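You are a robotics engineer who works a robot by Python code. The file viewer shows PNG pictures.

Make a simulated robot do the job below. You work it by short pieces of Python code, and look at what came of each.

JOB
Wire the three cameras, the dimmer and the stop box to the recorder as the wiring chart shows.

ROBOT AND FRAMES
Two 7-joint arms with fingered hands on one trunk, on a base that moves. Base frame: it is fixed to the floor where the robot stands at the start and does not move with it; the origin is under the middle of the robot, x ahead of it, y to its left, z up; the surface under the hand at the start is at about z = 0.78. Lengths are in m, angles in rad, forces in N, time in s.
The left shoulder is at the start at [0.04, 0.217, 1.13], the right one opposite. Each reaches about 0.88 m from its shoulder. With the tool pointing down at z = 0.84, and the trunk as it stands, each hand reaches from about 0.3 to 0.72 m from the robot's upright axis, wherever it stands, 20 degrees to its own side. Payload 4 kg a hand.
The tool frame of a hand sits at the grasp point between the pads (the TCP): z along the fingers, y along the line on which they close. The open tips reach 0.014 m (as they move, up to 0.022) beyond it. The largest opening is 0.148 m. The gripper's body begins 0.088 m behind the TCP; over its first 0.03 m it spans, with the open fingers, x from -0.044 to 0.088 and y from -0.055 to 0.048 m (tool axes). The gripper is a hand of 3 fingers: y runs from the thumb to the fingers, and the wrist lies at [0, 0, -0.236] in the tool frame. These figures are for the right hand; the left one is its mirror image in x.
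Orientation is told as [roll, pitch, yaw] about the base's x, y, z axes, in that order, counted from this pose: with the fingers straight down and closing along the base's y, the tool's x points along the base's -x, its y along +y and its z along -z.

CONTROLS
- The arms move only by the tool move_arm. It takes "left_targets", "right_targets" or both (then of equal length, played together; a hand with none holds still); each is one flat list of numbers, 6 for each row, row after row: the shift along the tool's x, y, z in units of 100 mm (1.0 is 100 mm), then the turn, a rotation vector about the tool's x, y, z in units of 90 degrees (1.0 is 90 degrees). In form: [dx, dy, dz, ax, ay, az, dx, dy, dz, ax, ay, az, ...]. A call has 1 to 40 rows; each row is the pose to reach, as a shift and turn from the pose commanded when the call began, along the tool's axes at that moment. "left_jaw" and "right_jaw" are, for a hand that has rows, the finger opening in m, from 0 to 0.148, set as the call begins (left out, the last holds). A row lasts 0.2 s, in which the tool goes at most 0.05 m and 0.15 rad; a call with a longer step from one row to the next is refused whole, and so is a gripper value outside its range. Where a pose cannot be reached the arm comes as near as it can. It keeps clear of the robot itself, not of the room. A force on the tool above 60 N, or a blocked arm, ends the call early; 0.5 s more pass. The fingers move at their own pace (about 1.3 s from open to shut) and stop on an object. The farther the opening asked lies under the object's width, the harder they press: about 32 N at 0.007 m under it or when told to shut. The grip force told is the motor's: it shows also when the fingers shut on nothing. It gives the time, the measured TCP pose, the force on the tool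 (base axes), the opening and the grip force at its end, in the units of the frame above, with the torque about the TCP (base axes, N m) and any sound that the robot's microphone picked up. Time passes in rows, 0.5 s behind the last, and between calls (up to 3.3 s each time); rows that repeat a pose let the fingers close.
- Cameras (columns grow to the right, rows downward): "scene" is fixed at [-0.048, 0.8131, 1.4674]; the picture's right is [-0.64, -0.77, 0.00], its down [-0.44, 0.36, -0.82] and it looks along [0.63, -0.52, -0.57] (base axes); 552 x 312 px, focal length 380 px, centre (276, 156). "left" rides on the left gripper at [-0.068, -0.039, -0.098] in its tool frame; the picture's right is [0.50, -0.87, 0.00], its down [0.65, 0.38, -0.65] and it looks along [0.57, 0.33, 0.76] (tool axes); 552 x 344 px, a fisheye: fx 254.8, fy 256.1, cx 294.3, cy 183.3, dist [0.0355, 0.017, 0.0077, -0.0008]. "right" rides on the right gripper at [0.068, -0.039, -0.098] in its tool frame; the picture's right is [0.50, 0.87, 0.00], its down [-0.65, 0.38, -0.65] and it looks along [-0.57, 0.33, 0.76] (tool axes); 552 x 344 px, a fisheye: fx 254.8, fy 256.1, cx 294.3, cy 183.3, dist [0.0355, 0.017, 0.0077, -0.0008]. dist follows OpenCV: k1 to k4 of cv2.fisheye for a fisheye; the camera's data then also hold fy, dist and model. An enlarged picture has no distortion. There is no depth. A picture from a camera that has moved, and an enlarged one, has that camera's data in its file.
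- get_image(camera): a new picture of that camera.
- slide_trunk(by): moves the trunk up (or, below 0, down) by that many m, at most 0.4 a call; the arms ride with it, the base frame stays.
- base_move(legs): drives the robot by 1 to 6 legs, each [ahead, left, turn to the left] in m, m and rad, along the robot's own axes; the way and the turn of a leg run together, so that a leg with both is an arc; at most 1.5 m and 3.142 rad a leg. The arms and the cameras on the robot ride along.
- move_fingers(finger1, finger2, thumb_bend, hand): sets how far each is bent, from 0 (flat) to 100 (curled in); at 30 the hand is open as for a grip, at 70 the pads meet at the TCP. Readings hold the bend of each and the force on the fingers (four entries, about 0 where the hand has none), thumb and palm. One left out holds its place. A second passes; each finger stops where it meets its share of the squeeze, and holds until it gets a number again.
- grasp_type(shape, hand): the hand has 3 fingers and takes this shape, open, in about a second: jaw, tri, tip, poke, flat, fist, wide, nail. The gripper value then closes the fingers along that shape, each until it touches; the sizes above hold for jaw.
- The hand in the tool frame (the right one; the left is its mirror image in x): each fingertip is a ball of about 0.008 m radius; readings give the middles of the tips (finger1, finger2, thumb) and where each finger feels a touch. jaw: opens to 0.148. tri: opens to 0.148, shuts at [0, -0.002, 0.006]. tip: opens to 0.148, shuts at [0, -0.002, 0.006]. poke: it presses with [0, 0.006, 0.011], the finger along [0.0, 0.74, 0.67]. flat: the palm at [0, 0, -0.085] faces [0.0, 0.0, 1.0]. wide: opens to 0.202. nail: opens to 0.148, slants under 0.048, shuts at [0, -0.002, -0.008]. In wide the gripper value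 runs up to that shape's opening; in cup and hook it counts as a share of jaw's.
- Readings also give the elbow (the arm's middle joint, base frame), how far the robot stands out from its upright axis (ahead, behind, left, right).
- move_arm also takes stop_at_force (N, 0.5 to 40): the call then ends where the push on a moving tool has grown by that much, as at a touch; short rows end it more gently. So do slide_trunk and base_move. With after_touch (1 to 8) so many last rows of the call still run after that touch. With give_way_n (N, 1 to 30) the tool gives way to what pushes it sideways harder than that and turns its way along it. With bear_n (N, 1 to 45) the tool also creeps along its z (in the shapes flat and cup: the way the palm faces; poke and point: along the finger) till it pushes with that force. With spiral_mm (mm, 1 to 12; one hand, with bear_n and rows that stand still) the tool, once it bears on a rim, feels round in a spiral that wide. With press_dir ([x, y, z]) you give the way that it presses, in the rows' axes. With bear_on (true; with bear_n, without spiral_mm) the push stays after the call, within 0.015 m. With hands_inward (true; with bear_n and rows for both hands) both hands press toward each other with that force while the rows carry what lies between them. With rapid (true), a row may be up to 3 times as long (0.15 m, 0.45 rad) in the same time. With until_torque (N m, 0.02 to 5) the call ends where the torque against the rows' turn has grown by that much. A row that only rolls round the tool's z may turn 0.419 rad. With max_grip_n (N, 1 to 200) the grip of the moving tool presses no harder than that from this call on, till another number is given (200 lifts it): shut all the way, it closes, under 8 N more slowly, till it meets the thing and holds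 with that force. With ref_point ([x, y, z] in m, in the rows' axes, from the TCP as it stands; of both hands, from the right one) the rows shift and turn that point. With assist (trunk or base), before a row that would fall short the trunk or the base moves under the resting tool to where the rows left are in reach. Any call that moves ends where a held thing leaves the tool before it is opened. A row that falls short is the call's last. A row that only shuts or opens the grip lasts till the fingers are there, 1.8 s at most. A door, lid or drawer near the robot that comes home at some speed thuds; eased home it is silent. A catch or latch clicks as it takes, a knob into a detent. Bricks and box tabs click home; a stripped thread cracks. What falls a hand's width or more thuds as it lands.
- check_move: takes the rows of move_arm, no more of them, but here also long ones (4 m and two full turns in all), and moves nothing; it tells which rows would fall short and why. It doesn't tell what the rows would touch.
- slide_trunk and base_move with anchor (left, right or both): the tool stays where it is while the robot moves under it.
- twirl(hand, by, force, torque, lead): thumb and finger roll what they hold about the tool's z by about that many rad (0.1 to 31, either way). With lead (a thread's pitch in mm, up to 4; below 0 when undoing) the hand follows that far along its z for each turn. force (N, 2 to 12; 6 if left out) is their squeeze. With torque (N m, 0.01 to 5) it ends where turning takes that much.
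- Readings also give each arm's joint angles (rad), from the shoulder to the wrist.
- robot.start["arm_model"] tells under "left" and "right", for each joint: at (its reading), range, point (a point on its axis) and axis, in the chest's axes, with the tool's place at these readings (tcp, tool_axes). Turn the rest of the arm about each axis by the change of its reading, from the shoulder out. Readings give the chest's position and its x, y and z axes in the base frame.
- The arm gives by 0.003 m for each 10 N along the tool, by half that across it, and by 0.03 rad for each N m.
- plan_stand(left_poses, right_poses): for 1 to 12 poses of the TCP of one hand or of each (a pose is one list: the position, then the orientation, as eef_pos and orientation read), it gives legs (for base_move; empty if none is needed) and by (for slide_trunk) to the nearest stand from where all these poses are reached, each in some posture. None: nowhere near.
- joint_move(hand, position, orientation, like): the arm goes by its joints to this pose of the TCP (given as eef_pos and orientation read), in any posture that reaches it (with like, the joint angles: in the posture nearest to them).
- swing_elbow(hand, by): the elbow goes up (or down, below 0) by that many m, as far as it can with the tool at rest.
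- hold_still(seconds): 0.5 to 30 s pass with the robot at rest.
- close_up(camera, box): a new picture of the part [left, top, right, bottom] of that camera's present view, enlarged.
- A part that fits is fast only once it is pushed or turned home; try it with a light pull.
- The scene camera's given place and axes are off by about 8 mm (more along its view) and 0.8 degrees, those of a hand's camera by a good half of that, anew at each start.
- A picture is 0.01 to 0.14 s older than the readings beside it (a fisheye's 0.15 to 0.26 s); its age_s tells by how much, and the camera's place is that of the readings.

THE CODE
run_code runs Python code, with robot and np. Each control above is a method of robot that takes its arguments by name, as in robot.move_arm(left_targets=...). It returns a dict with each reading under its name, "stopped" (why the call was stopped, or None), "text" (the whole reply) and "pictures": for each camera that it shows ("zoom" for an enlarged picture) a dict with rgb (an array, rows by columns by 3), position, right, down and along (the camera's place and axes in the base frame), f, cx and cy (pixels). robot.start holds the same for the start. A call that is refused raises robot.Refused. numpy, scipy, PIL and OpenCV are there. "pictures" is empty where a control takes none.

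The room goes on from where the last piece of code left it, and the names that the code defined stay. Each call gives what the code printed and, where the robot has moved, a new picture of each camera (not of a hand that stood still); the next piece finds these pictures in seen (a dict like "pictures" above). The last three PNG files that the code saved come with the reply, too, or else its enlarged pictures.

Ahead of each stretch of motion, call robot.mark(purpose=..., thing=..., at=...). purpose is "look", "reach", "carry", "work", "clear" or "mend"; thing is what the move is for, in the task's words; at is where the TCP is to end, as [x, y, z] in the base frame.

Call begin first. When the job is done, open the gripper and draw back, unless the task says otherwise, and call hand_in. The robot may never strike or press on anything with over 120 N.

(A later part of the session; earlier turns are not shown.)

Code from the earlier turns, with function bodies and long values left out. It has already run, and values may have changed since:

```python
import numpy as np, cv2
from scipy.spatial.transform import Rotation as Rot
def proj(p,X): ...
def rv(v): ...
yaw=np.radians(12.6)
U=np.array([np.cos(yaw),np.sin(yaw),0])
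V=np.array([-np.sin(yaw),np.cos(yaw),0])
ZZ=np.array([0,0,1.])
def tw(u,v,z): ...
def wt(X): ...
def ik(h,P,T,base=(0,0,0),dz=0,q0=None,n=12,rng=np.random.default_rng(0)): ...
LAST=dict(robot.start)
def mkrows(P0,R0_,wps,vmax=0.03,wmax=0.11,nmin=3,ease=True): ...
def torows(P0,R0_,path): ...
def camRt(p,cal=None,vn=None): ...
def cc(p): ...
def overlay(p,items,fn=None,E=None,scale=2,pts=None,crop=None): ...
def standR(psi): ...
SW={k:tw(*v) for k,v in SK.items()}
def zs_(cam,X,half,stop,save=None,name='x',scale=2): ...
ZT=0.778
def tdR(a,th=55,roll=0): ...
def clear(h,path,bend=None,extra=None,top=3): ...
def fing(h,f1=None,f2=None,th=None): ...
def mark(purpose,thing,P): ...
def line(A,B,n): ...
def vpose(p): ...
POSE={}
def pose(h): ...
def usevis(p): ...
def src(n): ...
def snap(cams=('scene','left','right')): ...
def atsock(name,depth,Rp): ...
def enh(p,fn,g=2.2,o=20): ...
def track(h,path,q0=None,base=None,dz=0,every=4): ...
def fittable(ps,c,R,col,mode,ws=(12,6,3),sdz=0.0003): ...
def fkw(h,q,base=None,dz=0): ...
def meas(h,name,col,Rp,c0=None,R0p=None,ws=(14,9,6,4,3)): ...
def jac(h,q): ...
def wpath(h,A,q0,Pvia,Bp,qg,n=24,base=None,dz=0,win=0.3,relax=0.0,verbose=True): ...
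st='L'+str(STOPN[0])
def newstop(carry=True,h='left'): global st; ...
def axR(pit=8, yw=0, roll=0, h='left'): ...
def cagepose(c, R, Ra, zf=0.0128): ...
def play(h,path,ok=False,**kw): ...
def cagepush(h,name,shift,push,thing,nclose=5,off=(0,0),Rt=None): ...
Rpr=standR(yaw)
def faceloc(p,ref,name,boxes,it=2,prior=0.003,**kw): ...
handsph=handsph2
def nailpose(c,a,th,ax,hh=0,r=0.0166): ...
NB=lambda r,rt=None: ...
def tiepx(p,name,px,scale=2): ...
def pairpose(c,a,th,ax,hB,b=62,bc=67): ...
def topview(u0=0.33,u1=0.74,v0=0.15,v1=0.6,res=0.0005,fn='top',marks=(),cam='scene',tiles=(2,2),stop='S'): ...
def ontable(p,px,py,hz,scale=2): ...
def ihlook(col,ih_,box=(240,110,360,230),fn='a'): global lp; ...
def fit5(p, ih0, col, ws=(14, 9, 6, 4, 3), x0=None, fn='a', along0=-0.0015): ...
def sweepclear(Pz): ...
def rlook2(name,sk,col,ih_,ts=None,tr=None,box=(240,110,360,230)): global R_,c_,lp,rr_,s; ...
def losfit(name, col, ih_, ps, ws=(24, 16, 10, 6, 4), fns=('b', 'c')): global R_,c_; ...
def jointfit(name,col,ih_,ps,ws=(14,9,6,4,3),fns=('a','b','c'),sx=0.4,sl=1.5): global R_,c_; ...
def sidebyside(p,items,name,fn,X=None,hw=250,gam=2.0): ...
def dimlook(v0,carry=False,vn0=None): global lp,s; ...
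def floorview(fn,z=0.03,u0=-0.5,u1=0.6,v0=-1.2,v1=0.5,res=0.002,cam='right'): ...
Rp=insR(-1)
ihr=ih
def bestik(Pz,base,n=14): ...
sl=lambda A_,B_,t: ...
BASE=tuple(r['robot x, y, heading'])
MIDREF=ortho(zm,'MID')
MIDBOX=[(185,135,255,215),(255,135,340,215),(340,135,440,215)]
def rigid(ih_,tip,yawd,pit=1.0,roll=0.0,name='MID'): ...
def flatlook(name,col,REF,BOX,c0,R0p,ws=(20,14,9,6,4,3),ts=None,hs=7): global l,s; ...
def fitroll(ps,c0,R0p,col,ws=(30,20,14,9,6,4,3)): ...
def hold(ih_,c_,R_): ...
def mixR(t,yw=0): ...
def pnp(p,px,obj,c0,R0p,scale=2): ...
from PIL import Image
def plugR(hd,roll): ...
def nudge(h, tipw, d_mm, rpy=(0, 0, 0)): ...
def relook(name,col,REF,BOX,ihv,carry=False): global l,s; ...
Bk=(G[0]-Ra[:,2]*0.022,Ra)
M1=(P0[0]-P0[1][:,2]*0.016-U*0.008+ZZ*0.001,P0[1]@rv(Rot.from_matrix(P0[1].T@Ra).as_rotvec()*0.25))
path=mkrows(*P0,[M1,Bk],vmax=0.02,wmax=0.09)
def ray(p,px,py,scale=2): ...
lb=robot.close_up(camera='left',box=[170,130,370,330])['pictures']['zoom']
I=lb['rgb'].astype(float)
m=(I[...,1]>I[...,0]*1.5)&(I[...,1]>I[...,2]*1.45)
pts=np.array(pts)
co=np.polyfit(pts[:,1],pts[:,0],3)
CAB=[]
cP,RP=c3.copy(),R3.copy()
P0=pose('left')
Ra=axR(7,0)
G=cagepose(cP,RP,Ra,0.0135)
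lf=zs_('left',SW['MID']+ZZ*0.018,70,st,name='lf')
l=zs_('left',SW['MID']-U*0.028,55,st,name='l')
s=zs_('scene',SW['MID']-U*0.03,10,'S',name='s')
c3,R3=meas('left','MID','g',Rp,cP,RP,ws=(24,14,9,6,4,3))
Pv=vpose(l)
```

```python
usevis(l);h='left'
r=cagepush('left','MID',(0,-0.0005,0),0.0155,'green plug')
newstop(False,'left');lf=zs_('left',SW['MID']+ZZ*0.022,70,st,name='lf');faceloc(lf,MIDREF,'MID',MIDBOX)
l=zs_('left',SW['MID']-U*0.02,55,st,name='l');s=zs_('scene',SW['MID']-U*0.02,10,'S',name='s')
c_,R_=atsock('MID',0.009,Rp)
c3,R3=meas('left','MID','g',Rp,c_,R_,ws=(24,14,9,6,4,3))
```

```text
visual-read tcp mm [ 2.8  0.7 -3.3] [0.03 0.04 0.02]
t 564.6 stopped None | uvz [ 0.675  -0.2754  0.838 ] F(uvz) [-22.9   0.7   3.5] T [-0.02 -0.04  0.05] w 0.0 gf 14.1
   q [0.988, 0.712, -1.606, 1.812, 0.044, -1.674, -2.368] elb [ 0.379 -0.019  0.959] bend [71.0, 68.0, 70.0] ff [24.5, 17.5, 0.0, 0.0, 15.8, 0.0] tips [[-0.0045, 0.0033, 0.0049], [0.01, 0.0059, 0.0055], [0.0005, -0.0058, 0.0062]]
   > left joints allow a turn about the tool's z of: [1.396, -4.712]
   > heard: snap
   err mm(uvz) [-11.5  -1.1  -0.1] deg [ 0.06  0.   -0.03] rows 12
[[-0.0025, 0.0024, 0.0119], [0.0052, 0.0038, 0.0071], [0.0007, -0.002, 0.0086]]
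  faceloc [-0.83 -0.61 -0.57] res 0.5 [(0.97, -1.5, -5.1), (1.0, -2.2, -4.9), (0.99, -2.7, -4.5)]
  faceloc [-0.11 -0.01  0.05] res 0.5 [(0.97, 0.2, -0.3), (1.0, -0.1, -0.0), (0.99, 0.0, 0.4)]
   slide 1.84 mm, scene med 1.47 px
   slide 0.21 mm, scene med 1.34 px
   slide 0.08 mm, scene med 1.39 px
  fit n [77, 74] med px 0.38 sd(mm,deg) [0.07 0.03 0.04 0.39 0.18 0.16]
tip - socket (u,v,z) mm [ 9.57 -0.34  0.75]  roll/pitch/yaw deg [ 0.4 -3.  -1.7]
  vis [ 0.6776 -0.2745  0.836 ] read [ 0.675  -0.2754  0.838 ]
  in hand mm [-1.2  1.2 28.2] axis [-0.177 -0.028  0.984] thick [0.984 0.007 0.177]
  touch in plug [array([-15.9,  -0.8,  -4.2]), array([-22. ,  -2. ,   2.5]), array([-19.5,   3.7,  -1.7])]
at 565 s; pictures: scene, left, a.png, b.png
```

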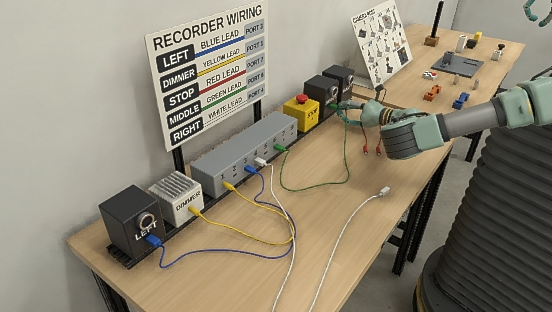

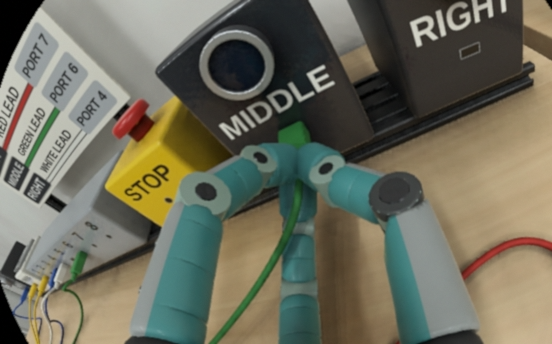

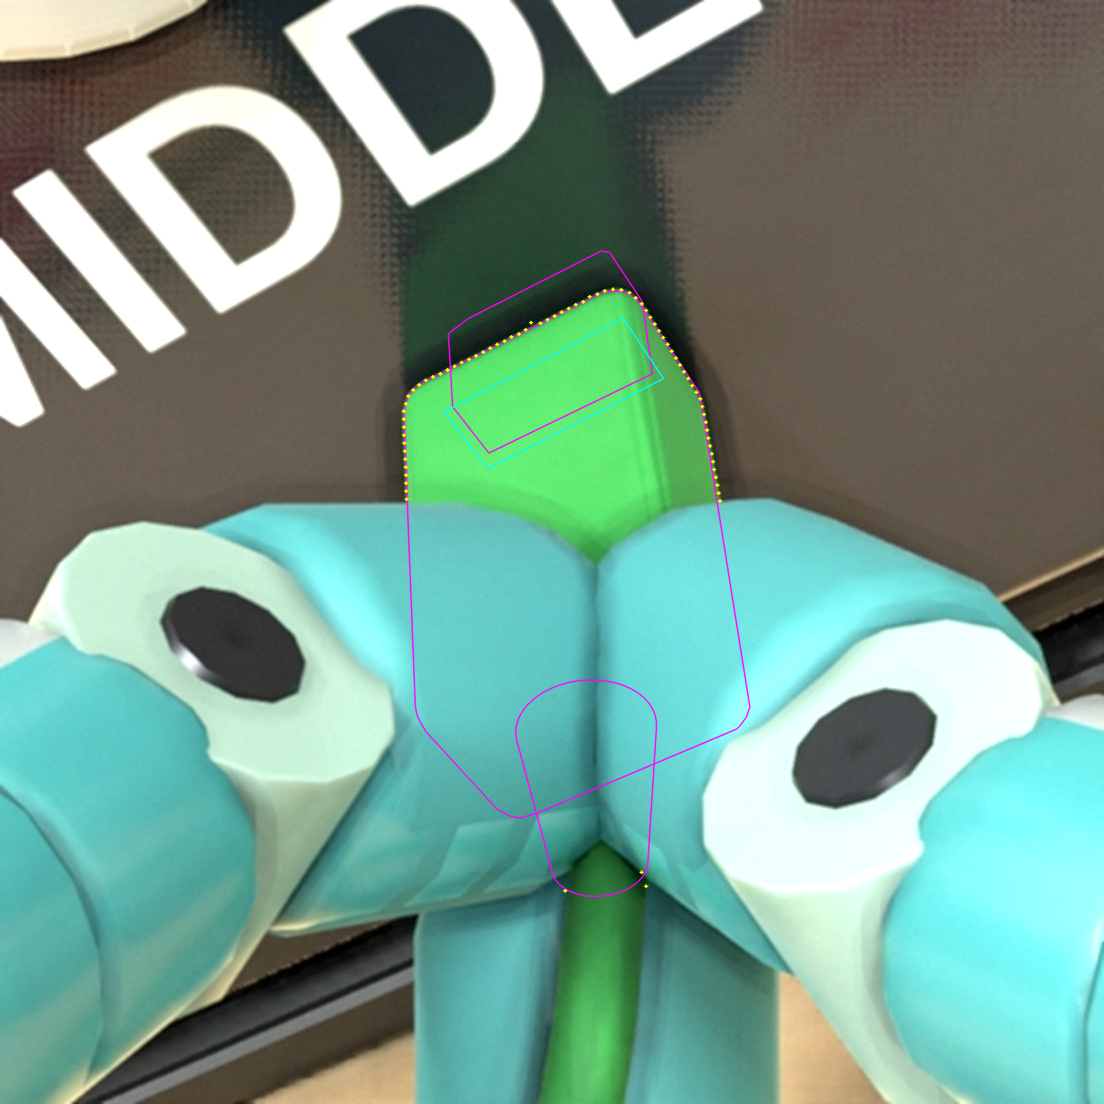

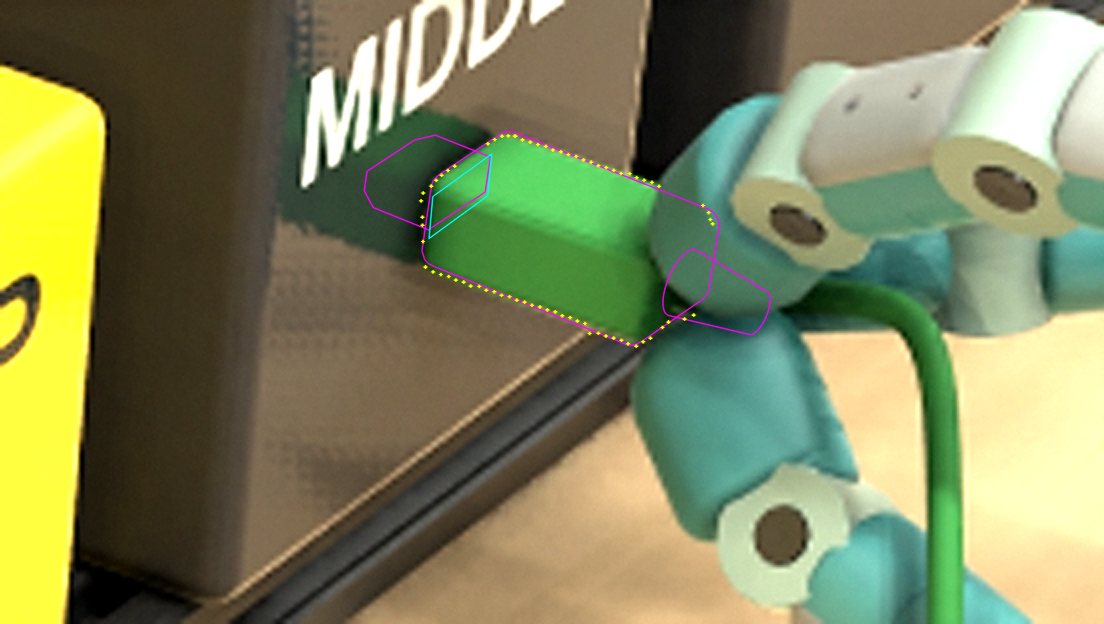

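```python
lMID=l
snap();topview(0.36,0.74,-0.42,0.06,0.0005,'a')
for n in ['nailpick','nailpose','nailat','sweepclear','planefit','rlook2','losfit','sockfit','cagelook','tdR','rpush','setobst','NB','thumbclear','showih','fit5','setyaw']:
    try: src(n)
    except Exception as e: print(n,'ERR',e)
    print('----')
print(ihr,Rpr)
```

```text
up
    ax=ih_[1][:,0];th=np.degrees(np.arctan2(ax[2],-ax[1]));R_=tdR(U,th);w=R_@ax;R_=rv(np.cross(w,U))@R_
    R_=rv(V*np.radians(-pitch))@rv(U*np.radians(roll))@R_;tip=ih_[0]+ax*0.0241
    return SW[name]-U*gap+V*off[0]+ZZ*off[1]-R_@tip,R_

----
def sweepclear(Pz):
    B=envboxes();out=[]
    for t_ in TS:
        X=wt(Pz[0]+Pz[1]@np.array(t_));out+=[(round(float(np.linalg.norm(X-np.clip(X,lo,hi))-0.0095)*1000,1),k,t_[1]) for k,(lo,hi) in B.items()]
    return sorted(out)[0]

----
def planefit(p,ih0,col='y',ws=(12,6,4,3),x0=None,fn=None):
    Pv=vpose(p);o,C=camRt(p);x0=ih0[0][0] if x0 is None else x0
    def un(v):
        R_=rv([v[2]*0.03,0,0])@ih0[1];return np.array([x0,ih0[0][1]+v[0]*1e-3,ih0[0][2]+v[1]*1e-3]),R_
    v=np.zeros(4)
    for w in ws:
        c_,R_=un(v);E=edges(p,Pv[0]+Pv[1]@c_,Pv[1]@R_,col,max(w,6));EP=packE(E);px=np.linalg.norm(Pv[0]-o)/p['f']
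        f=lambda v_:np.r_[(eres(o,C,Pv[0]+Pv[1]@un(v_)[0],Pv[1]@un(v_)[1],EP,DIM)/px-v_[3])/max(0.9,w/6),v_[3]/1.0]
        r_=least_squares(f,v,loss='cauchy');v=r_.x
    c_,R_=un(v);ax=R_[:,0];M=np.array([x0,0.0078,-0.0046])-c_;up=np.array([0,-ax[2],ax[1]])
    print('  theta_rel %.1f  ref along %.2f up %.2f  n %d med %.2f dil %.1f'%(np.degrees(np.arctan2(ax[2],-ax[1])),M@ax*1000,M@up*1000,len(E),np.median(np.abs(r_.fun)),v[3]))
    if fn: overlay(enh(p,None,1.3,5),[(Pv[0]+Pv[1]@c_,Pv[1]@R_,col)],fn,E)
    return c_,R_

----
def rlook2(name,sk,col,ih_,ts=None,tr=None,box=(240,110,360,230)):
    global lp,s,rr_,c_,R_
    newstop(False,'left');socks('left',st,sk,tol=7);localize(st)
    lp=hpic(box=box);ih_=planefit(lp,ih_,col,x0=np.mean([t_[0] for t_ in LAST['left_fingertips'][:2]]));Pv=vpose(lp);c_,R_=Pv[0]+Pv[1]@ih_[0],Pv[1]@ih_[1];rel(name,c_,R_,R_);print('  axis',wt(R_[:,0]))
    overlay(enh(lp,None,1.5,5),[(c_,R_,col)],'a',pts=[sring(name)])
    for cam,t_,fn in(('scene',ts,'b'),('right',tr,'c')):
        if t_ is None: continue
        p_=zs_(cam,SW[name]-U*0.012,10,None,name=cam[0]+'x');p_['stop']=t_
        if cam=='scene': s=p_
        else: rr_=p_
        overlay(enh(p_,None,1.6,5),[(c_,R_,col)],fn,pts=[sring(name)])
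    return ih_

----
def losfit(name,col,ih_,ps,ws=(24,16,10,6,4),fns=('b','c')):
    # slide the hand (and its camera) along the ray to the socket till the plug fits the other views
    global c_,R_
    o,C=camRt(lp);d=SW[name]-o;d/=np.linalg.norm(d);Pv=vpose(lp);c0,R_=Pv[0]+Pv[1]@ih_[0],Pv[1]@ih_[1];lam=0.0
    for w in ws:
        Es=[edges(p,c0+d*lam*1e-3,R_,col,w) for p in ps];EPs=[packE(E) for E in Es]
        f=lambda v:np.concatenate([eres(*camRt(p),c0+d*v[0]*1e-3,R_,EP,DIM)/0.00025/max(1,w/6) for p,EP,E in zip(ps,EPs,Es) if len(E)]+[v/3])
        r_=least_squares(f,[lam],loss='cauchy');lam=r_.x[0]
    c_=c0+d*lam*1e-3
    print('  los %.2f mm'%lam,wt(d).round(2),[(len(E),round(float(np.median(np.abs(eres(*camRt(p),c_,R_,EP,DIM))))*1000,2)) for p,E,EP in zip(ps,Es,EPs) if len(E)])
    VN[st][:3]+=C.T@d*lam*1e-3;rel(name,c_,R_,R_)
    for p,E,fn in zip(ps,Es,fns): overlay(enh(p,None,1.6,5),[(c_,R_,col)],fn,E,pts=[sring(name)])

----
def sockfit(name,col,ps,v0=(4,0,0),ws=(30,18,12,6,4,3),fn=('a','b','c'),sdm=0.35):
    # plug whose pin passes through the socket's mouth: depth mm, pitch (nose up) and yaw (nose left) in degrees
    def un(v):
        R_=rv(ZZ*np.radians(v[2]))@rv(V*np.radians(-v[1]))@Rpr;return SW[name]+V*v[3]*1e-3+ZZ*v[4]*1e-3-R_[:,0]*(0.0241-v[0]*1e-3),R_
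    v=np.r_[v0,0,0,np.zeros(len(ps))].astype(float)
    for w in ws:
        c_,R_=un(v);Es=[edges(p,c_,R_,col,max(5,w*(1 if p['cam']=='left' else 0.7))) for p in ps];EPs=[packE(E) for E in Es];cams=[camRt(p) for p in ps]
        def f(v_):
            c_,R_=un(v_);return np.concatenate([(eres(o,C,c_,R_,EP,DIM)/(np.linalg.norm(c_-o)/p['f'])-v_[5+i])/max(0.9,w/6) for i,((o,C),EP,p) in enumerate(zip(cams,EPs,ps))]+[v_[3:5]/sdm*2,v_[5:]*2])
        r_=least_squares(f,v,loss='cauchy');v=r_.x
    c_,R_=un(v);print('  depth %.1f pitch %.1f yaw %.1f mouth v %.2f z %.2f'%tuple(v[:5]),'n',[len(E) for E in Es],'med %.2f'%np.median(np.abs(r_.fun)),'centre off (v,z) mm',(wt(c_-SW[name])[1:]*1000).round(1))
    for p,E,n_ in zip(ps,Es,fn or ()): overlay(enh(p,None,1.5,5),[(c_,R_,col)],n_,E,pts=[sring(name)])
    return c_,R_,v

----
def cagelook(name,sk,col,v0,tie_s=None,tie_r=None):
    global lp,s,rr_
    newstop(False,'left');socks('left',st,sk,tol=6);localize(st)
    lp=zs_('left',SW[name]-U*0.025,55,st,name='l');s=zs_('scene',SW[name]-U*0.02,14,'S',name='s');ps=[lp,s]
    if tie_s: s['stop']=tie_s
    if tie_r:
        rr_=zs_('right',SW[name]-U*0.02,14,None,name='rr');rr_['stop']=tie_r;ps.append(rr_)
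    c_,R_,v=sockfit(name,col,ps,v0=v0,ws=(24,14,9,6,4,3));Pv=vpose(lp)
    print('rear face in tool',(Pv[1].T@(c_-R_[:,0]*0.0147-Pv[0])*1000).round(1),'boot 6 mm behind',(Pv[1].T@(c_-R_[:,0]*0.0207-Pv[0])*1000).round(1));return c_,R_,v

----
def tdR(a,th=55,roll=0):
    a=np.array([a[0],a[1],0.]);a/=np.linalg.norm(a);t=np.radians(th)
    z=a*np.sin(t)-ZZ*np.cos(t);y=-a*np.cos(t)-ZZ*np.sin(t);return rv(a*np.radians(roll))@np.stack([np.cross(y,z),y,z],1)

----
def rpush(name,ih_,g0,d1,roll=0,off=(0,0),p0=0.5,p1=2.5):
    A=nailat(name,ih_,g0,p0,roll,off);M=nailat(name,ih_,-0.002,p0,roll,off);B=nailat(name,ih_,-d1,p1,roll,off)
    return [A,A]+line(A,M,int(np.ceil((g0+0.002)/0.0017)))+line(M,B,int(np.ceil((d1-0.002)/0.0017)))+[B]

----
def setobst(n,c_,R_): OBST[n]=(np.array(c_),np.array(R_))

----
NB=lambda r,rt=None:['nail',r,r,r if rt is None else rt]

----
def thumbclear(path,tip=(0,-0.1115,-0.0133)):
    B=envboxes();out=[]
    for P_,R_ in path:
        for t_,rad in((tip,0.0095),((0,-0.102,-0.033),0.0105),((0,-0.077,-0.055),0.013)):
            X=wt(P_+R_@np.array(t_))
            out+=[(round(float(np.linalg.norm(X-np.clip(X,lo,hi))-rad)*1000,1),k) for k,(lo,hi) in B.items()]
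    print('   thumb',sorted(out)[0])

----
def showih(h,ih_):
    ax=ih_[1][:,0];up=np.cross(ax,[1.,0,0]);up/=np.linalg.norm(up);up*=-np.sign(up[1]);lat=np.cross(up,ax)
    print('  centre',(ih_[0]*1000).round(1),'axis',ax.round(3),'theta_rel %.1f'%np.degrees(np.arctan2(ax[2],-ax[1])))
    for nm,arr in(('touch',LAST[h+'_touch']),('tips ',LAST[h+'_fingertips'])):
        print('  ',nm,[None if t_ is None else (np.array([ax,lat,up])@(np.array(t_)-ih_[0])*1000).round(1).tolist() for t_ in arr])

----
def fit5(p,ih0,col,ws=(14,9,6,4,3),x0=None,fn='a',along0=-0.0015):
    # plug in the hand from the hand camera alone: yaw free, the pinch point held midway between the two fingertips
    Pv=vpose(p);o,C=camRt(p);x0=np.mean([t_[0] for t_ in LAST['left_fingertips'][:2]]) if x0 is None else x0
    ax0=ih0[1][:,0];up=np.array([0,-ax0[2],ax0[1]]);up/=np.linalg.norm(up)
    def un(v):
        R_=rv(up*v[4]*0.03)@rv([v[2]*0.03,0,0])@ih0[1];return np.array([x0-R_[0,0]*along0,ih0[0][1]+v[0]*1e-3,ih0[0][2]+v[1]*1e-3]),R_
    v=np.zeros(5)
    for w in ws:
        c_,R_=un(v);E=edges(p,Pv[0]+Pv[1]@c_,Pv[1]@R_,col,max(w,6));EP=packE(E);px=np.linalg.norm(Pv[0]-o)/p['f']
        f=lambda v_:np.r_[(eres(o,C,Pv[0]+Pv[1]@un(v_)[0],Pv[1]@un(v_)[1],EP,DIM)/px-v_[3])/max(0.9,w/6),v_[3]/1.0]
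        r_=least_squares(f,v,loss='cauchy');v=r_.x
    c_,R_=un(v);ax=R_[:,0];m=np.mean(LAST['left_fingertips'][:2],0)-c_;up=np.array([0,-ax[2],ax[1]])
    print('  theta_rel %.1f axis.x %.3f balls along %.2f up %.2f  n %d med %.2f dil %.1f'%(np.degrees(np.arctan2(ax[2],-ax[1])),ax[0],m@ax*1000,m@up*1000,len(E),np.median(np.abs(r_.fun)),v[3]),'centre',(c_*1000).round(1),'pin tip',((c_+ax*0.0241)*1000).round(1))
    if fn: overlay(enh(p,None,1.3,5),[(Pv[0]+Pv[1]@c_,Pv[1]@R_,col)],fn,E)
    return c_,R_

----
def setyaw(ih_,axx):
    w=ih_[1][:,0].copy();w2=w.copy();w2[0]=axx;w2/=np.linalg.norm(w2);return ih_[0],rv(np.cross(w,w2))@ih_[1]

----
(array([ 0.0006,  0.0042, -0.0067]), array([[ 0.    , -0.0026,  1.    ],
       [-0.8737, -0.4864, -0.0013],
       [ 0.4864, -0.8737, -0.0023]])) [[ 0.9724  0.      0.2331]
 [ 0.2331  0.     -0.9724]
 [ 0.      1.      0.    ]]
at 565 s; pictures: a.png
```

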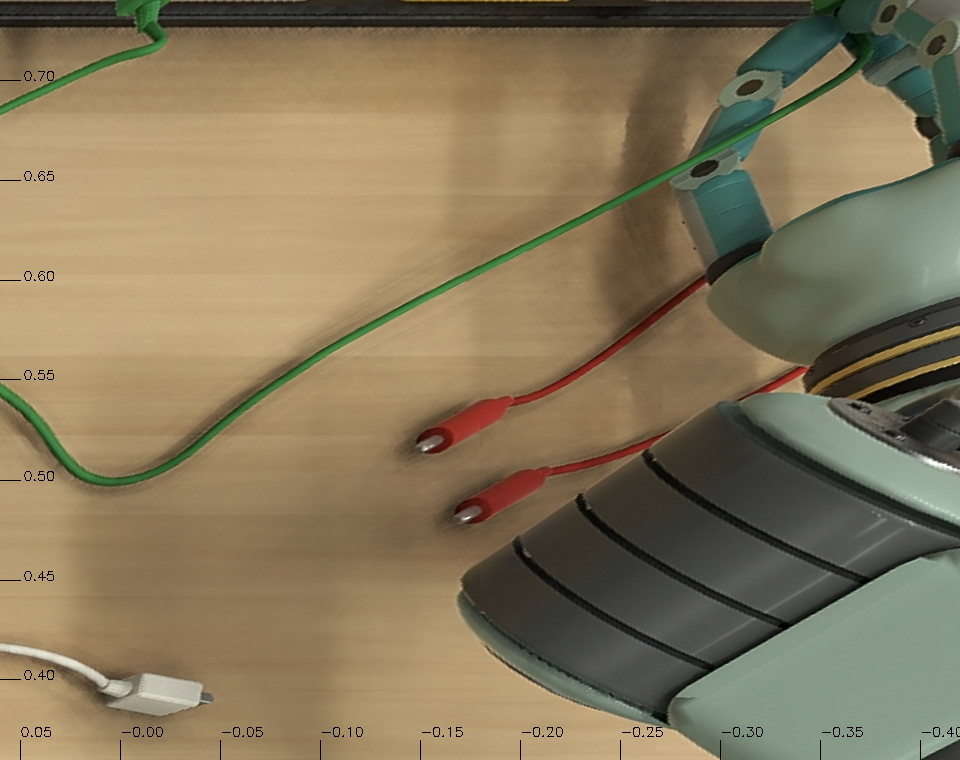

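```python
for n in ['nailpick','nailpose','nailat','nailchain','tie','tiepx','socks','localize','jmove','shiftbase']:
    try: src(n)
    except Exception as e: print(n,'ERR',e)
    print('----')
RED={}
for k,(u_,v_) in dict(r1=(0.524,-0.164),r2=(0.489,-0.183)).items():
    c_=tw(u_,v_,ZT+0.0068);s=zs_('scene',c_,8,'S',name='s')
    c_,R_,Es=fittable([s],c_,standR(yaw+np.radians(120)),'r','round');RED[k]=(c_,R_)
    overlay(enh(s,None,1.3,5),[(c_,R_,'r')],'a' if k=='r1' else 'b',Es[0])
```

```text
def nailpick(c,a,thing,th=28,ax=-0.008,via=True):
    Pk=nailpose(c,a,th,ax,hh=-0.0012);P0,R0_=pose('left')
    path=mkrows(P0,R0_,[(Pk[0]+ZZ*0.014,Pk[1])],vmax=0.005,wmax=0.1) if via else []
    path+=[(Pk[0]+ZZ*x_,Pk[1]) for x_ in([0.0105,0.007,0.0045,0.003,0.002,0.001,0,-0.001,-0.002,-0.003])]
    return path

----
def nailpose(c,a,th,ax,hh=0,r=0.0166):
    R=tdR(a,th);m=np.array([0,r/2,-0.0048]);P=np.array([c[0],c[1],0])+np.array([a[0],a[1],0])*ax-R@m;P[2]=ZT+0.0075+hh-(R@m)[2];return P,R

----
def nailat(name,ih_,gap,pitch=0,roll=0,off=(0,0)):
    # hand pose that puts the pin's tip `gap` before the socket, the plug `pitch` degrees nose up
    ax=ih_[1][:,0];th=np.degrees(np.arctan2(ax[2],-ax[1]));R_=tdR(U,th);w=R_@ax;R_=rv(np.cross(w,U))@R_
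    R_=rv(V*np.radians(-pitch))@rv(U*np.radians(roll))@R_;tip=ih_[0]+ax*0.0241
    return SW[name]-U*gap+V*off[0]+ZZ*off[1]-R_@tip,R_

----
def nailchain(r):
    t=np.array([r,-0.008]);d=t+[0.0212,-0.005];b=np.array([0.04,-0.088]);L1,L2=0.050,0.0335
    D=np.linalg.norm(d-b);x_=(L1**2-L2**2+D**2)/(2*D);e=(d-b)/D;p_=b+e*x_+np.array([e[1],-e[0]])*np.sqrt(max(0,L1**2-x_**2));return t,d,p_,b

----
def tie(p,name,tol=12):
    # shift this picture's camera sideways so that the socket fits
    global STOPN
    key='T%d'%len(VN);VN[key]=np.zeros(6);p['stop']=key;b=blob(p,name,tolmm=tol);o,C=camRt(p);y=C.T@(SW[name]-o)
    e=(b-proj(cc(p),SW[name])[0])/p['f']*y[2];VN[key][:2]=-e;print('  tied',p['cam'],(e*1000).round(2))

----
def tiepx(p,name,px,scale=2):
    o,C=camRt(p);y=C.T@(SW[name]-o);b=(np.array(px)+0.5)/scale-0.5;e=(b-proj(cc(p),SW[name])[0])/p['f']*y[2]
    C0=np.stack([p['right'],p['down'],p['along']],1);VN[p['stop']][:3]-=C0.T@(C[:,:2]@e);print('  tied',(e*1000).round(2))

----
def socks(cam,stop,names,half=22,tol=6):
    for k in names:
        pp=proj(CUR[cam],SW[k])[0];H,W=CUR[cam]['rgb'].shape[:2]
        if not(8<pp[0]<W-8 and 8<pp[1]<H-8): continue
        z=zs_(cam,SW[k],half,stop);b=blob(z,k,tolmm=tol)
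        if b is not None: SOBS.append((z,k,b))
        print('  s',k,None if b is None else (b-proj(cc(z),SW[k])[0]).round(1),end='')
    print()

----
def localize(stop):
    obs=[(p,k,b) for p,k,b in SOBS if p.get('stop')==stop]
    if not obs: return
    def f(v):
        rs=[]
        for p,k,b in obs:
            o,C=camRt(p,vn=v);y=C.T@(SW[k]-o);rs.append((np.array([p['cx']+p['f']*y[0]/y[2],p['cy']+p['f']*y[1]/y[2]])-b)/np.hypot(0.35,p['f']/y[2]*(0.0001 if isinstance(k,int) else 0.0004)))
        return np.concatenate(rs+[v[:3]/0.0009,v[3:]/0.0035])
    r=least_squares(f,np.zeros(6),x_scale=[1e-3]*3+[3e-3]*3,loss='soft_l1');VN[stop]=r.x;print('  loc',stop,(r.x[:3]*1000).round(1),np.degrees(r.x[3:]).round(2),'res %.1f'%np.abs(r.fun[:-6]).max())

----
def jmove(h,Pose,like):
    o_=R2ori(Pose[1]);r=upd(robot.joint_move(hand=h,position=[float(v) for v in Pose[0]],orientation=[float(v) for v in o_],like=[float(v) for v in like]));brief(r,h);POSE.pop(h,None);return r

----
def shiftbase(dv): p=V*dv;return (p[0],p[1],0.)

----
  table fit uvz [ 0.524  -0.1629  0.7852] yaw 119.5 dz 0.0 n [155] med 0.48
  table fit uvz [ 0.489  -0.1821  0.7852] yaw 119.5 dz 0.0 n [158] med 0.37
at 565 s; pictures: a.png, b.png
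```

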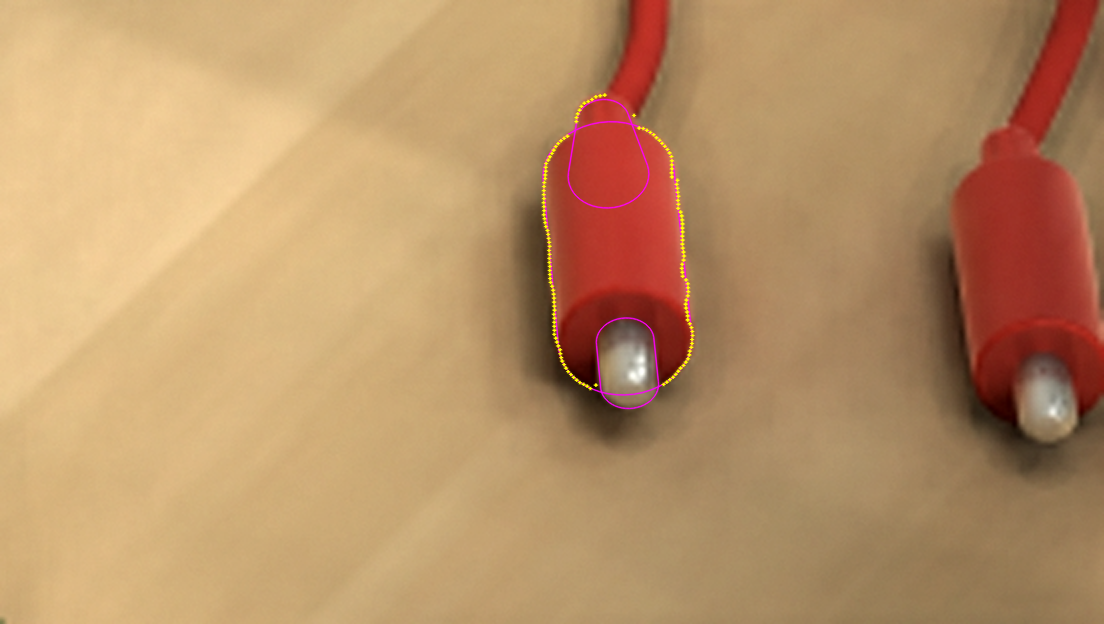

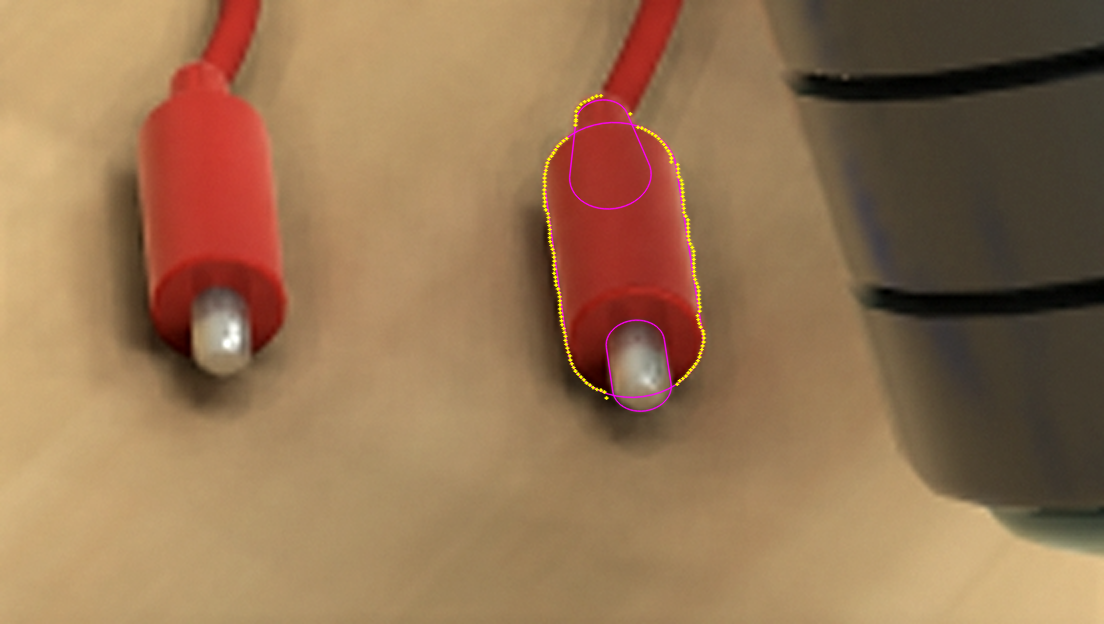

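```python
def segd(X,A,B):
    d=B-A;t=np.clip((X-A)@d/(d@d),0,1);return np.linalg.norm(X-A-t[:,None]*d,axis=1)
def redobs(c_,R_,n): a_=R_[:,0];return {n:[(c_-a_*0.0125,c_+a_*0.0125,0.0066)],n+'ends':[(c_-a_*0.023,c_+a_*0.022,0.0036)]}
def poly(P,r=0.0025): P=[tw(*p) for p in P];return [(a_,b_,r) for a_,b_ in zip(P[:-1],P[1:])]
CABS={'gcab':poly([(0.68,-0.274,0.834),(0.662,-0.267,0.838),(0.648,-0.252,0.836),(0.634,-0.227,0.826),(0.60,-0.17,0.80),(0.565,-0.105,0.783),(0.52,-0.045,0.782),(0.50,0.0,0.782),(0.54,0.055,0.782)]),
 'r1cab':poly([(0.536,-0.185,0.785),(0.548,-0.215,0.783),(0.565,-0.243,0.781),(0.60,-0.29,0.781),(0.63,-0.35,0.781)]),
 'r2cab':poly([(0.501,-0.204,0.785),(0.51,-0.24,0.782),(0.522,-0.27,0.781),(0.555,-0.34,0.781)])}
def clearo(path,bend,obs,top=5):
    S=handsph('left',bend);C=np.array([s_[1] for s_ in S]);Rr=np.array([s_[2] for s_ in S]);res={}
    for j,(P_,R_) in enumerate(path):
        X=C@R_.T+P_
        for n,segs in obs.items():
            for A_,B_,r__ in segs:
                d=segd(X,A_,B_)-Rr-r__;i=int(d.argmin())
                if n not in res or d[i]<res[n][0]: res[n]=(d[i],S[i][0],j)
    print('   things mm:',[(k,round(float(v[0])*1000,1),v[1],v[2]) for k,v in sorted(res.items(),key=lambda x_:x_[1][0])[:top]])
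obs={**redobs(*RED['r1'],'r1'),**redobs(*RED['r2'],'r2'),**CABS}
a=RED['r1'][1][:,0];Lf=np.cross(ZZ,a)
Pk=nailpose(RED['r1'][0],a,26,-0.002);clearo([Pk],NB(0.0166),obs)
for b_ in (30,40,47,52):
    S={s_[0]:s_[1] for s_ in handsph('left',[b_]*3)};print(b_,{k:(S[k]*1000).round(0).tolist() for k in('f2ball','f2dip','f2pip')})
gapc=(RED['r1'][0]+RED['r2'][0])/2
for b_ in (30,40,47):
  for th_,ro in ((26,0),(26,8),(15,5)):
    R_=tdR(a,th_,ro);S={s_[0]:s_[1] for s_ in handsph('left',[b_]*3)}
    X=gapc-a*0.007;X[2]=ZT+0.008+0.002;Pn=(X-R_@S['f2ball'],R_)
    print(b_,th_,ro,wt(Pn[0]),'f1 h %.0f th h %.0f'%(((Pn[0]+R_@S['f1ball'])[2]-ZT-0.008)*1000,((Pn[0]+R_@S['thball'])[2]-ZT-0.008)*1000));clearo([Pn],[b_]*3,obs,top=3)
```

```text
things mm: [('r2', -7.6, 'f1dip', 0), ('r2ends', -5.2, 'f1dip', 0), ('r1', -0.1, 'thtip', 0), ('r2cab', 0.5, 'f1dip', 0), ('r1ends', 0.5, 'thtip', 0)]
30 {'f2ball': [71.0, 41.0, 6.0], 'f2dip': [71.0, 41.0, -12.0], 'f2pip': [63.0, 36.0, -47.0]}
40 {'f2ball': [55.0, 32.0, 6.0], 'f2dip': [58.0, 33.0, -12.0], 'f2pip': [57.0, 33.0, -44.0]}
47 {'f2ball': [43.0, 25.0, 6.0], 'f2dip': [49.0, 28.0, -12.0], 'f2pip': [52.0, 30.0, -43.0]}
52 {'f2ball': [35.0, 20.0, 6.0], 'f2dip': [42.0, 24.0, -12.0], 'f2pip': [49.0, 28.0, -41.0]}
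30 26 0 [ 0.4313 -0.1838  0.8118] f1 h 2 th h 56
   things mm: [('r1', 3.2, 'f2tip', 0), ('r2', 5.6, 'f2ball', 0), ('r1ends', 6.2, 'f2tip', 0)]
30 26 8 [ 0.4347 -0.1819  0.8214] f1 h 22 th h 65
   things mm: [('r1', 3.6, 'f2tip', 0), ('r2', 5.6, 'f2ball', 0), ('r1ends', 6.6, 'f2tip', 0)]
30 15 5 [ 0.4309 -0.1797  0.8109] f1 h 14 th h 40
   things mm: [('r1', 3.5, 'f2tip', 0), ('r2', 5.6, 'f2ball', 0), ('r1ends', 6.5, 'f2tip', 0)]
40 26 0 [ 0.4495 -0.1832  0.8077] f1 h 2 th h 44
   things mm: [('r1', 3.2, 'f2tip', 0), ('r2', 5.6, 'f2ball', 0), ('r1ends', 6.2, 'f2tip', 0)]
40 26 8 [ 0.4523 -0.1816  0.8151] f1 h 17 th h 51
   things mm: [('r1', 2.9, 'f2dist', 0), ('r2', 5.6, 'f2ball', 0), ('r1ends', 5.9, 'f2dist', 0)]
40 15 5 [ 0.4492 -0.1797  0.8071] f1 h 12 th h 31
   things mm: [('r1', 3.4, 'f2tip', 0), ('r2', 5.6, 'f2ball', 0), ('r1ends', 6.4, 'f2tip', 0)]
47 26 0 [ 0.4623 -0.1827  0.8048] f1 h 2 th h 35
   things mm: [('r1', 2.8, 'f2dist', 0), ('r2', 5.6, 'f2ball', 0), ('r1ends', 5.8, 'f2dist', 0)]
47 26 8 [ 0.4647 -0.1814  0.8107] f1 h 14 th h 41
   things mm: [('r1', 1.8, 'f2dist', 0), ('r1ends', 4.8, 'f2dist', 0), ('r2', 5.6, 'f2ball', 0)]
47 15 5 [ 0.462  -0.1797  0.8044] f1 h 10 th h 25
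   things mm: [('r1', 2.6, 'f2dist', 0), ('r2', 5.6, 'f2ball', 0), ('r1ends', 5.6, 'f2dist', 0)]
at 565 s; pictures: none, as the robot has not moved
```

```python
def nudgepose(lat,hh,b_=40,ro=4):
    R_=tdR(a,26,ro);S={s_[0]:s_[1] for s_ in handsph('left',[b_]*3)}
    X=gapc-a*0.007+Lf*lat;X[2]=ZT+0.008+hh;return X-R_@S['f2ball'],R_
Hv=nudgepose(0.001,0.065);Pn=nudgepose(0.001,0.0015);Pn2=nudgepose(0.028,0.0015)
qg=np.array([1.35,0.72,-1.65,1.54,2.24,-2.26,0.85])
for nm,P_ in(('hover',Hv),('nudge',Pn),('nudge2',Pn2),('pick',Pk)):
    ss=ik('left',*P_,BASE,0,q0=qg,n=1);print(nm,wt(P_[0]),[(s_[0].round(2),wt(s_[1]).round(2),round(s_[2],2)) for s_ in ss])
Pt=vpose(lMID)[0];R0c=pose('left')[1]
A1=(Pt-U*0.002,R0c);A2=(Pt-U*0.05+ZZ*0.012-V*0.006,R0c)
qA2=ik('left',*A2,BASE,0,q0=np.array(LAST['left_joint angles']),n=1)[0][0];print(qA2.round(2))
out,qs=wpath('left',A2,qA2,[tw(0.59,-0.275,0.90),tw(0.51,-0.23,0.915)],Hv,qg,n=28)
print(max(np.linalg.norm(Rot.from_matrix(a_[1].T@b_[1]).as_rotvec()) for a_,b_ in zip([A2]+out,out)))
clear('left',out,[63,63,63]);clearo(line(A1,A2,4)+out,[63,63,63],obs,top=3)
```

```text
hover [ 0.45   -0.1829  0.8744] [(array([ 1.62,  0.77, -1.79,  1.86,  2.56, -2.27,  1.08]), array([ 0.42, -0.01,  1.14]), np.float64(0.3))]
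nudge [ 0.45   -0.1829  0.8109] [(array([ 1.43,  0.76, -1.72,  1.81,  2.38, -2.22,  1.04]), array([ 0.42, -0.01,  1.09]), np.float64(0.48))]
nudge2 [ 0.4265 -0.1962  0.8109] [(array([ 1.44,  0.74, -1.74,  1.89,  2.38, -2.19,  1.11]), array([ 0.42, -0.02,  1.09]), np.float64(0.48))]
pick [ 0.5203 -0.1564  0.7852] [(array([ 1.35,  0.73, -1.65,  1.54,  2.24, -2.26,  0.84]), array([ 0.42, -0.02,  1.06]), np.float64(0.6))]
[ 0.9   0.72 -1.56  1.97  0.07 -1.86 -2.36]
  it 3 end err 1.15 turn 279 deg
   3 [ 0.609 -0.279  0.883] [ 0.92  0.03 -0.39] [ 0.7   0.66 -1.02  2.17  0.47 -1.99 -1.81]
   7 [ 0.586 -0.274  0.901] [ 0.81 -0.1  -0.58] [ 0.54  0.53 -0.52  2.29  0.87 -2.13 -1.25]
   11 [ 0.557 -0.26   0.91 ] [ 0.7  -0.28 -0.66] [ 0.44  0.45 -0.16  2.36  1.26 -2.26 -0.7 ]
   15 [ 0.525 -0.24   0.914] [ 0.57 -0.33 -0.75] [ 0.48  0.6  -0.14  2.39  1.66 -2.39 -0.15]
   19 [ 0.497 -0.221  0.913] [ 0.39 -0.16 -0.91] [ 0.83  0.84 -0.59  2.33  2.06 -2.53  0.41]
   23 [ 0.473 -0.203  0.898] [ 0.11 -0.18 -0.98] [ 1.34  0.82 -1.3   2.16  2.46 -2.66  0.96]
   27 [ 0.45  -0.183  0.874] [-0.27  0.35 -0.9 ] [ 1.66  0.1  -2.46  1.86  2.85 -2.79  1.52]
0.2856667125540728
   clearance mm: [('table', np.float64(29.2), 'f2pip', 0), ('MIDlens', np.float64(65.6), 'f1tip', 0), ('MID', np.float64(78.7), 'f1tip', 0)]
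   things mm: [('gcab', 4.8, 'f2ball', 1), ('r1cab', 17.3, 'f2pip', 3), ('r2cab', 27.2, 'body', 0)]
at 565 s; pictures: none, as the robot has not moved
```

```python
qH=ik('left',*Hv,BASE,0,q0=qg,n=1)[0][0]
print('direct angle',np.degrees(np.linalg.norm(Rot.from_matrix(A2[1].T@Hv[1]).as_rotvec())))
prev=None;tot=0
for t in np.linspace(0,1,11):
    q=qA2+(qH-qA2)*t;P_,R_=fkw('left',q,BASE,0)[:2]
    if prev is not None: tot+=np.linalg.norm(Rot.from_matrix(prev.T@R_).as_rotvec())
    prev=R_;print('%.1f'%t,wt(P_).round(3),'z',wt(R_[:,2]).round(2),'y',wt(R_[:,1]).round(2))
print(np.degrees(tot))
path=mkrows(*A2,[(tw(0.585,-0.275,0.895),line(A2,Hv,5)[0][1]),(tw(0.51,-0.23,0.905),line(A2,Hv,5)[2][1]),Hv],wmax=0.125);print(len(path))
track('left',path,q0=qA2,every=3);clear('left',path,[63,63,63])
```

```text
direct angle 175.18190044919504
0.0 [ 0.628 -0.28   0.848] z [ 0.99  0.   -0.12] y [-0.  1.  0.]
0.1 [ 0.636 -0.263  0.828] z [ 0.96  0.08 -0.28] y [-0.16  0.94 -0.29]
0.2 [ 0.636 -0.245  0.812] z [ 0.89  0.15 -0.42] y [-0.37  0.78 -0.51]
0.3 [ 0.63  -0.228  0.8  ] z [ 0.8   0.22 -0.55] y [-0.58  0.51 -0.64]
0.4 [ 0.616 -0.212  0.792] z [ 0.69  0.29 -0.67] y [-0.72  0.17 -0.67]
0.5 [ 0.597 -0.199  0.79 ] z [ 0.55  0.34 -0.76] y [-0.76 -0.18 -0.63]
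0.6 [ 0.572 -0.189  0.795] z [ 0.4   0.37 -0.84] y [-0.67 -0.51 -0.54]
0.7 [ 0.544 -0.182  0.805] z [ 0.23  0.39 -0.89] y [-0.46 -0.76 -0.46]
0.8 [ 0.514 -0.179  0.822] z [ 0.06  0.4  -0.92] y [-0.18 -0.9  -0.4 ]
0.9 [ 0.482 -0.179  0.845] z [-0.11  0.38 -0.92] y [ 0.13 -0.91 -0.39]
1.0 [ 0.45  -0.183  0.874] z [-0.27  0.35 -0.9 ] y [ 0.42 -0.8  -0.44]
208.03546351031332
29
    2 [ 1.02  0.83 -1.65  2.12  0.12 -1.72 -2.54] elb [0.37 0.02 0.99] m 0.40 dq 0.09
    5 [ 1.24  1.01 -1.78  2.28  0.22 -1.39 -2.9 ] elb [0.36 0.07 1.05] m 0.10 dq 0.13
    8 [ 1.85  1.01 -2.42  2.3   0.19 -0.98 -3.  ] elb [0.36 0.07 1.17] m 0.00 dq 0.27
   row 9 no ik
   row 10 no ik
   row 11 no ik
    12 [ 1.92  1.17 -2.22  2.22 -2.35  0.66 -1.55] elb [0.32 0.11 1.17] m 0.30 dq 2.54
    14 [ 2.05  1.13 -2.31  2.15 -1.91  0.71 -2.06] elb [0.33 0.1  1.19] m 0.25 dq 0.25
    17 [ 2.11  1.04 -2.33  2.05 -1.62  0.95 -2.56] elb [0.34 0.08 1.22] m 0.23 dq 0.13
    20 [ 2.13  0.92 -2.37  1.97 -1.52  1.17 -2.9 ] elb [0.36 0.05 1.24] m 0.10 dq 0.11
   row 22 no ik
   row 23 no ik
   row 24 no ik
   row 25 no ik
   row 26 no ik
   row 27 no ik
   row 28 no ik
   clearance mm: [('table', np.float64(25.5), 'f2pip', 0), ('MIDlens', np.float64(63.3), 'f1tip', 0), ('MID', np.float64(76.5), 'f1tip', 0)]
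at 565 s; pictures: none, as the robot has not moved
```

```python
def jblend(h,qa,qb,PP,base=None):
    base=BASE if base is None else base
    PP=np.array(PP);n=len(PP);return [(PP[k],fkw(h,qa+(qb-qa)*(k+1)/(n+1),base,0)[1]) for k in range(n)]
via=jblend('left',qA2,qH,[tw(0.607,-0.278,0.873),tw(0.585,-0.268,0.888),tw(0.56,-0.252,0.893),tw(0.53,-0.232,0.892),tw(0.50,-0.212,0.888),tw(0.47,-0.194,0.882)])
POSE['left']=(LAST['clock'],pose('left'))
P0=pose('left');print(wt(P0[0]),wt(A1[0]))
path=line(P0,A1,2)+line(A1,A2,3)+mkrows(*A2,via+[Hv],wmax=0.135)
print(len(path));track('left',path,every=4);clear('left',path[5:],[63,63,63]);clearo(path,[63,63,63],obs,top=3)
print(robot.check_move(left_targets=torows(*P0,path))['text'])
```

```text
[ 0.6892 -0.2737  0.8348] [ 0.6756 -0.2745  0.836 ]
36
    3 [ 0.93  0.71 -1.58  1.91  0.06 -1.8  -2.36] elb [ 0.37 -0.01  0.95] m 0.60 dq 0.06
    7 [ 0.85  0.7  -1.41  2.05  0.23 -1.95 -2.28] elb [ 0.36 -0.02  0.94] m 0.47 dq 0.08
    11 [ 0.7   0.57 -0.99  2.16  0.59 -2.27 -2.03] elb [ 0.34 -0.05  0.9 ] m 0.35 dq 0.11
    15 [ 0.53  0.23 -0.5   2.18  0.77 -2.68 -1.83] elb [ 0.3  -0.15  0.83] m 0.18 dq 0.12
    19 [ 0.52 -0.15 -0.14  2.16  0.57 -2.86 -1.76] elb [ 0.27 -0.27  0.83] m 0.00 dq 0.10
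    23 [ 0.6  -0.38  0.12  2.11  0.25 -2.86 -1.63] elb [ 0.27 -0.35  0.87] m 0.00 dq 0.07
   row 24 no ik
   row 25 no ik
   row 26 no ik
   row 27 no ik
   row 28 no ik
   row 29 no ik
   row 30 no ik
   row 31 no ik
   row 32 no ik
   row 33 no ik
   row 34 no ik
   row 35 no ik
   clearance mm: [('table', np.float64(23.3), 'f2pip', 0), ('MIDlens', np.float64(62.8), 'f1tip', 0), ('MID', np.float64(75.9), 'f1tip', 0)]
   things mm: [('gcab', 6.0, 'f2ball', 3), ('r1cab', 15.1, 'f2base', 1), ('r2cab', 27.1, 'body', 2)]
left hand would fall short: row 34 (row 34: joint 3, 6 at its end (1 is at the shoulder); short by 0.004 m and 4.398 rad; another posture of the arm reaches the last pose; with assist the robot looks for a place from which the rows are in reach)
left fingertips at the last pose, as now bent (base frame): [[0.474, -0.079, 0.872], [0.486, -0.07, 0.869], [0.472, -0.069, 0.875]]
at 565 s; pictures: scene
```

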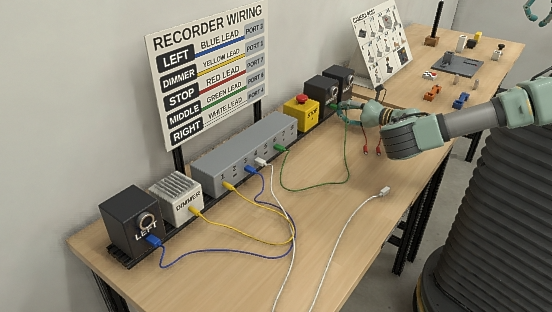

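```python
def hd(deg): return rv(ZZ*np.radians(deg))@U
cands={
'A':[(tw(0.60,-0.272,0.885),tdR(hd(-10),65,-50)),(tw(0.565,-0.25,0.895),tdR(hd(0),35,-5)),(tw(0.51,-0.22,0.89),tdR(hd(60),22,10))],
'B':[(tw(0.60,-0.272,0.885),tdR(hd(-15),60,-45)),(tw(0.565,-0.25,0.895),tdR(hd(10),25,5)),(tw(0.51,-0.22,0.89),tdR(hd(65),15,15))],
'C':[(tw(0.60,-0.272,0.885),tdR(hd(0),65,-50)),(tw(0.565,-0.25,0.895),tdR(hd(20),35,-10)),(tw(0.51,-0.22,0.89),tdR(hd(70),25,5))]}
print(np.degrees(Rot.from_matrix(tdR(U,90,-90).T@axR(0)).as_rotvec()).round(),np.degrees(Rot.from_matrix(tdR(U,90,90).T@axR(0)).as_rotvec()).round())
```

```text
[ -0.  -0. 180.] [ 0. -0.  0.]
at 565 s; pictures: none, as the robot has not moved
```

```python
cands={
'A':[(tw(0.60,-0.272,0.885),tdR(hd(-10),65,50)),(tw(0.565,-0.25,0.895),tdR(hd(0),35,5)),(tw(0.51,-0.22,0.89),tdR(hd(60),22,0))],
'B':[(tw(0.60,-0.272,0.885),tdR(hd(-5),60,45)),(tw(0.565,-0.25,0.895),tdR(hd(15),25,0)),(tw(0.51,-0.22,0.89),tdR(hd(65),15,-10))],
'C':[(tw(0.60,-0.272,0.885),tdR(hd(5),65,50)),(tw(0.565,-0.25,0.895),tdR(hd(25),35,10)),(tw(0.51,-0.22,0.89),tdR(hd(70),25,0))]}
PT={}
for k,via in cands.items():
    path=line(P0,A1,2)+line(A1,A2,3)+mkrows(*A2,via+[Hv],wmax=0.135);PT[k]=path
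    tot=sum(np.linalg.norm(Rot.from_matrix(a_[1].T@b_[1]).as_rotvec()) for a_,b_ in zip(path,path[1:]))
    print(k,len(path),np.degrees(tot));track('left',path,every=6)
    if len(path)<=40: print(robot.check_move(left_targets=torows(*P0,path))['text'][:300])
```

```text
A 39 221.14567102374662
    5 [ 0.89  0.71 -1.54  1.98  0.08 -1.87 -2.34] elb [ 0.36 -0.01  0.95] m 0.54 dq 0.02
    11 [ 0.67  0.6  -1.09  2.14  0.32 -2.15 -1.99] elb [ 0.34 -0.04  0.89] m 0.37 dq 0.09
    17 [ 0.52  0.08 -0.2   2.2   0.96 -2.77 -1.89] elb [ 0.3  -0.19  0.83] m 0.09 dq 0.19
    23 [ 0.67 -0.39  0.27  2.15  0.48 -2.86 -1.98] elb [ 0.28 -0.35  0.88] m 0.00 dq 0.09
   row 24 no ik
   row 25 no ik
   row 26 no ik
   row 27 no ik
   row 28 no ik
   row 29 no ik
   row 30 no ik
   row 31 no ik
   row 32 no ik
   row 33 no ik
   row 34 no ik
   row 35 no ik
   row 36 no ik
   row 37 no ik
   row 38 no ik
left hand would fall short: row 37 (row 37: joint 3, 6 at its end (1 is at the shoulder); short by 0.007 m and 4.363 rad; another posture of the arm reaches the last pose; with assist the robot looks for a place from which the rows are in reach)
left fingertips at the last pose, as now bent (base fr
B 39 224.41312095641862
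    5 [ 0.89  0.71 -1.54  1.97  0.08 -1.88 -2.34] elb [ 0.36 -0.01  0.94] m 0.54 dq 0.02
    11 [ 0.65  0.51 -1.01  2.08  0.35 -2.25 -2.02] elb [ 0.33 -0.07  0.88] m 0.43 dq 0.10
    17 [ 0.54 -0.01 -0.23  2.1   0.67 -2.72 -1.95] elb [ 0.29 -0.23  0.83] m 0.14 dq 0.16
   row 22 no ik
   row 23 no ik
   row 24 no ik
   row 25 no ik
   row 26 no ik
   row 27 no ik
   row 28 no ik
   row 29 no ik
   row 30 no ik
   row 31 no ik
   row 32 no ik
   row 33 no ik
   row 34 no ik
   row 35 no ik
   row 36 no ik
   row 37 no ik
   row 38 no ik
left hand would fall short: row 20, 21, 22, 23, 24, 25, 26, 27, 28, 29, 30, 31, 32, 33, 34, 35, 36, 37, 38, 39 (row 20: the arm would meet the robot's body; short by 0.002 m and 0.052 rad; another posture of the arm reaches the last pose; with assist the robot looks for a place from which the rows a
C 36 206.29769834462095
    5 [ 0.88  0.7  -1.54  1.97  0.08 -1.89 -2.34] elb [ 0.36 -0.01  0.94] m 0.54 dq 0.03
    11 [ 0.62  0.42 -0.99  1.99  0.24 -2.34 -2.02] elb [ 0.33 -0.1   0.86] m 0.52 dq 0.10
    17 [ 0.54 -0.06 -0.32  2.    0.35 -2.65 -1.9 ] elb [ 0.29 -0.25  0.83] m 0.21 dq 0.13
    23 [ 0.68 -0.39  0.16  1.97  0.2  -2.81 -1.66] elb [ 0.29 -0.35  0.88] m 0.01 dq 0.07
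   row 24 no ik
   row 25 no ik
   row 26 no ik
   row 27 no ik
   row 28 no ik
   row 29 no ik
   row 30 no ik
   row 31 no ik
   row 32 no ik
   row 33 no ik
   row 34 no ik
   row 35 no ik
left hand would fall short: row 21, 22, 23, 24, 25, 26, 27, 28, 29, 30, 31, 32, 33, 34, 35, 36 (row 21: the arm would meet the robot's body; short by 0.003 m and 0.052 rad; another posture of the arm reaches the last pose; with assist the robot looks for a place from which the rows are in reach)
lef
at 565 s; pictures: scene
```

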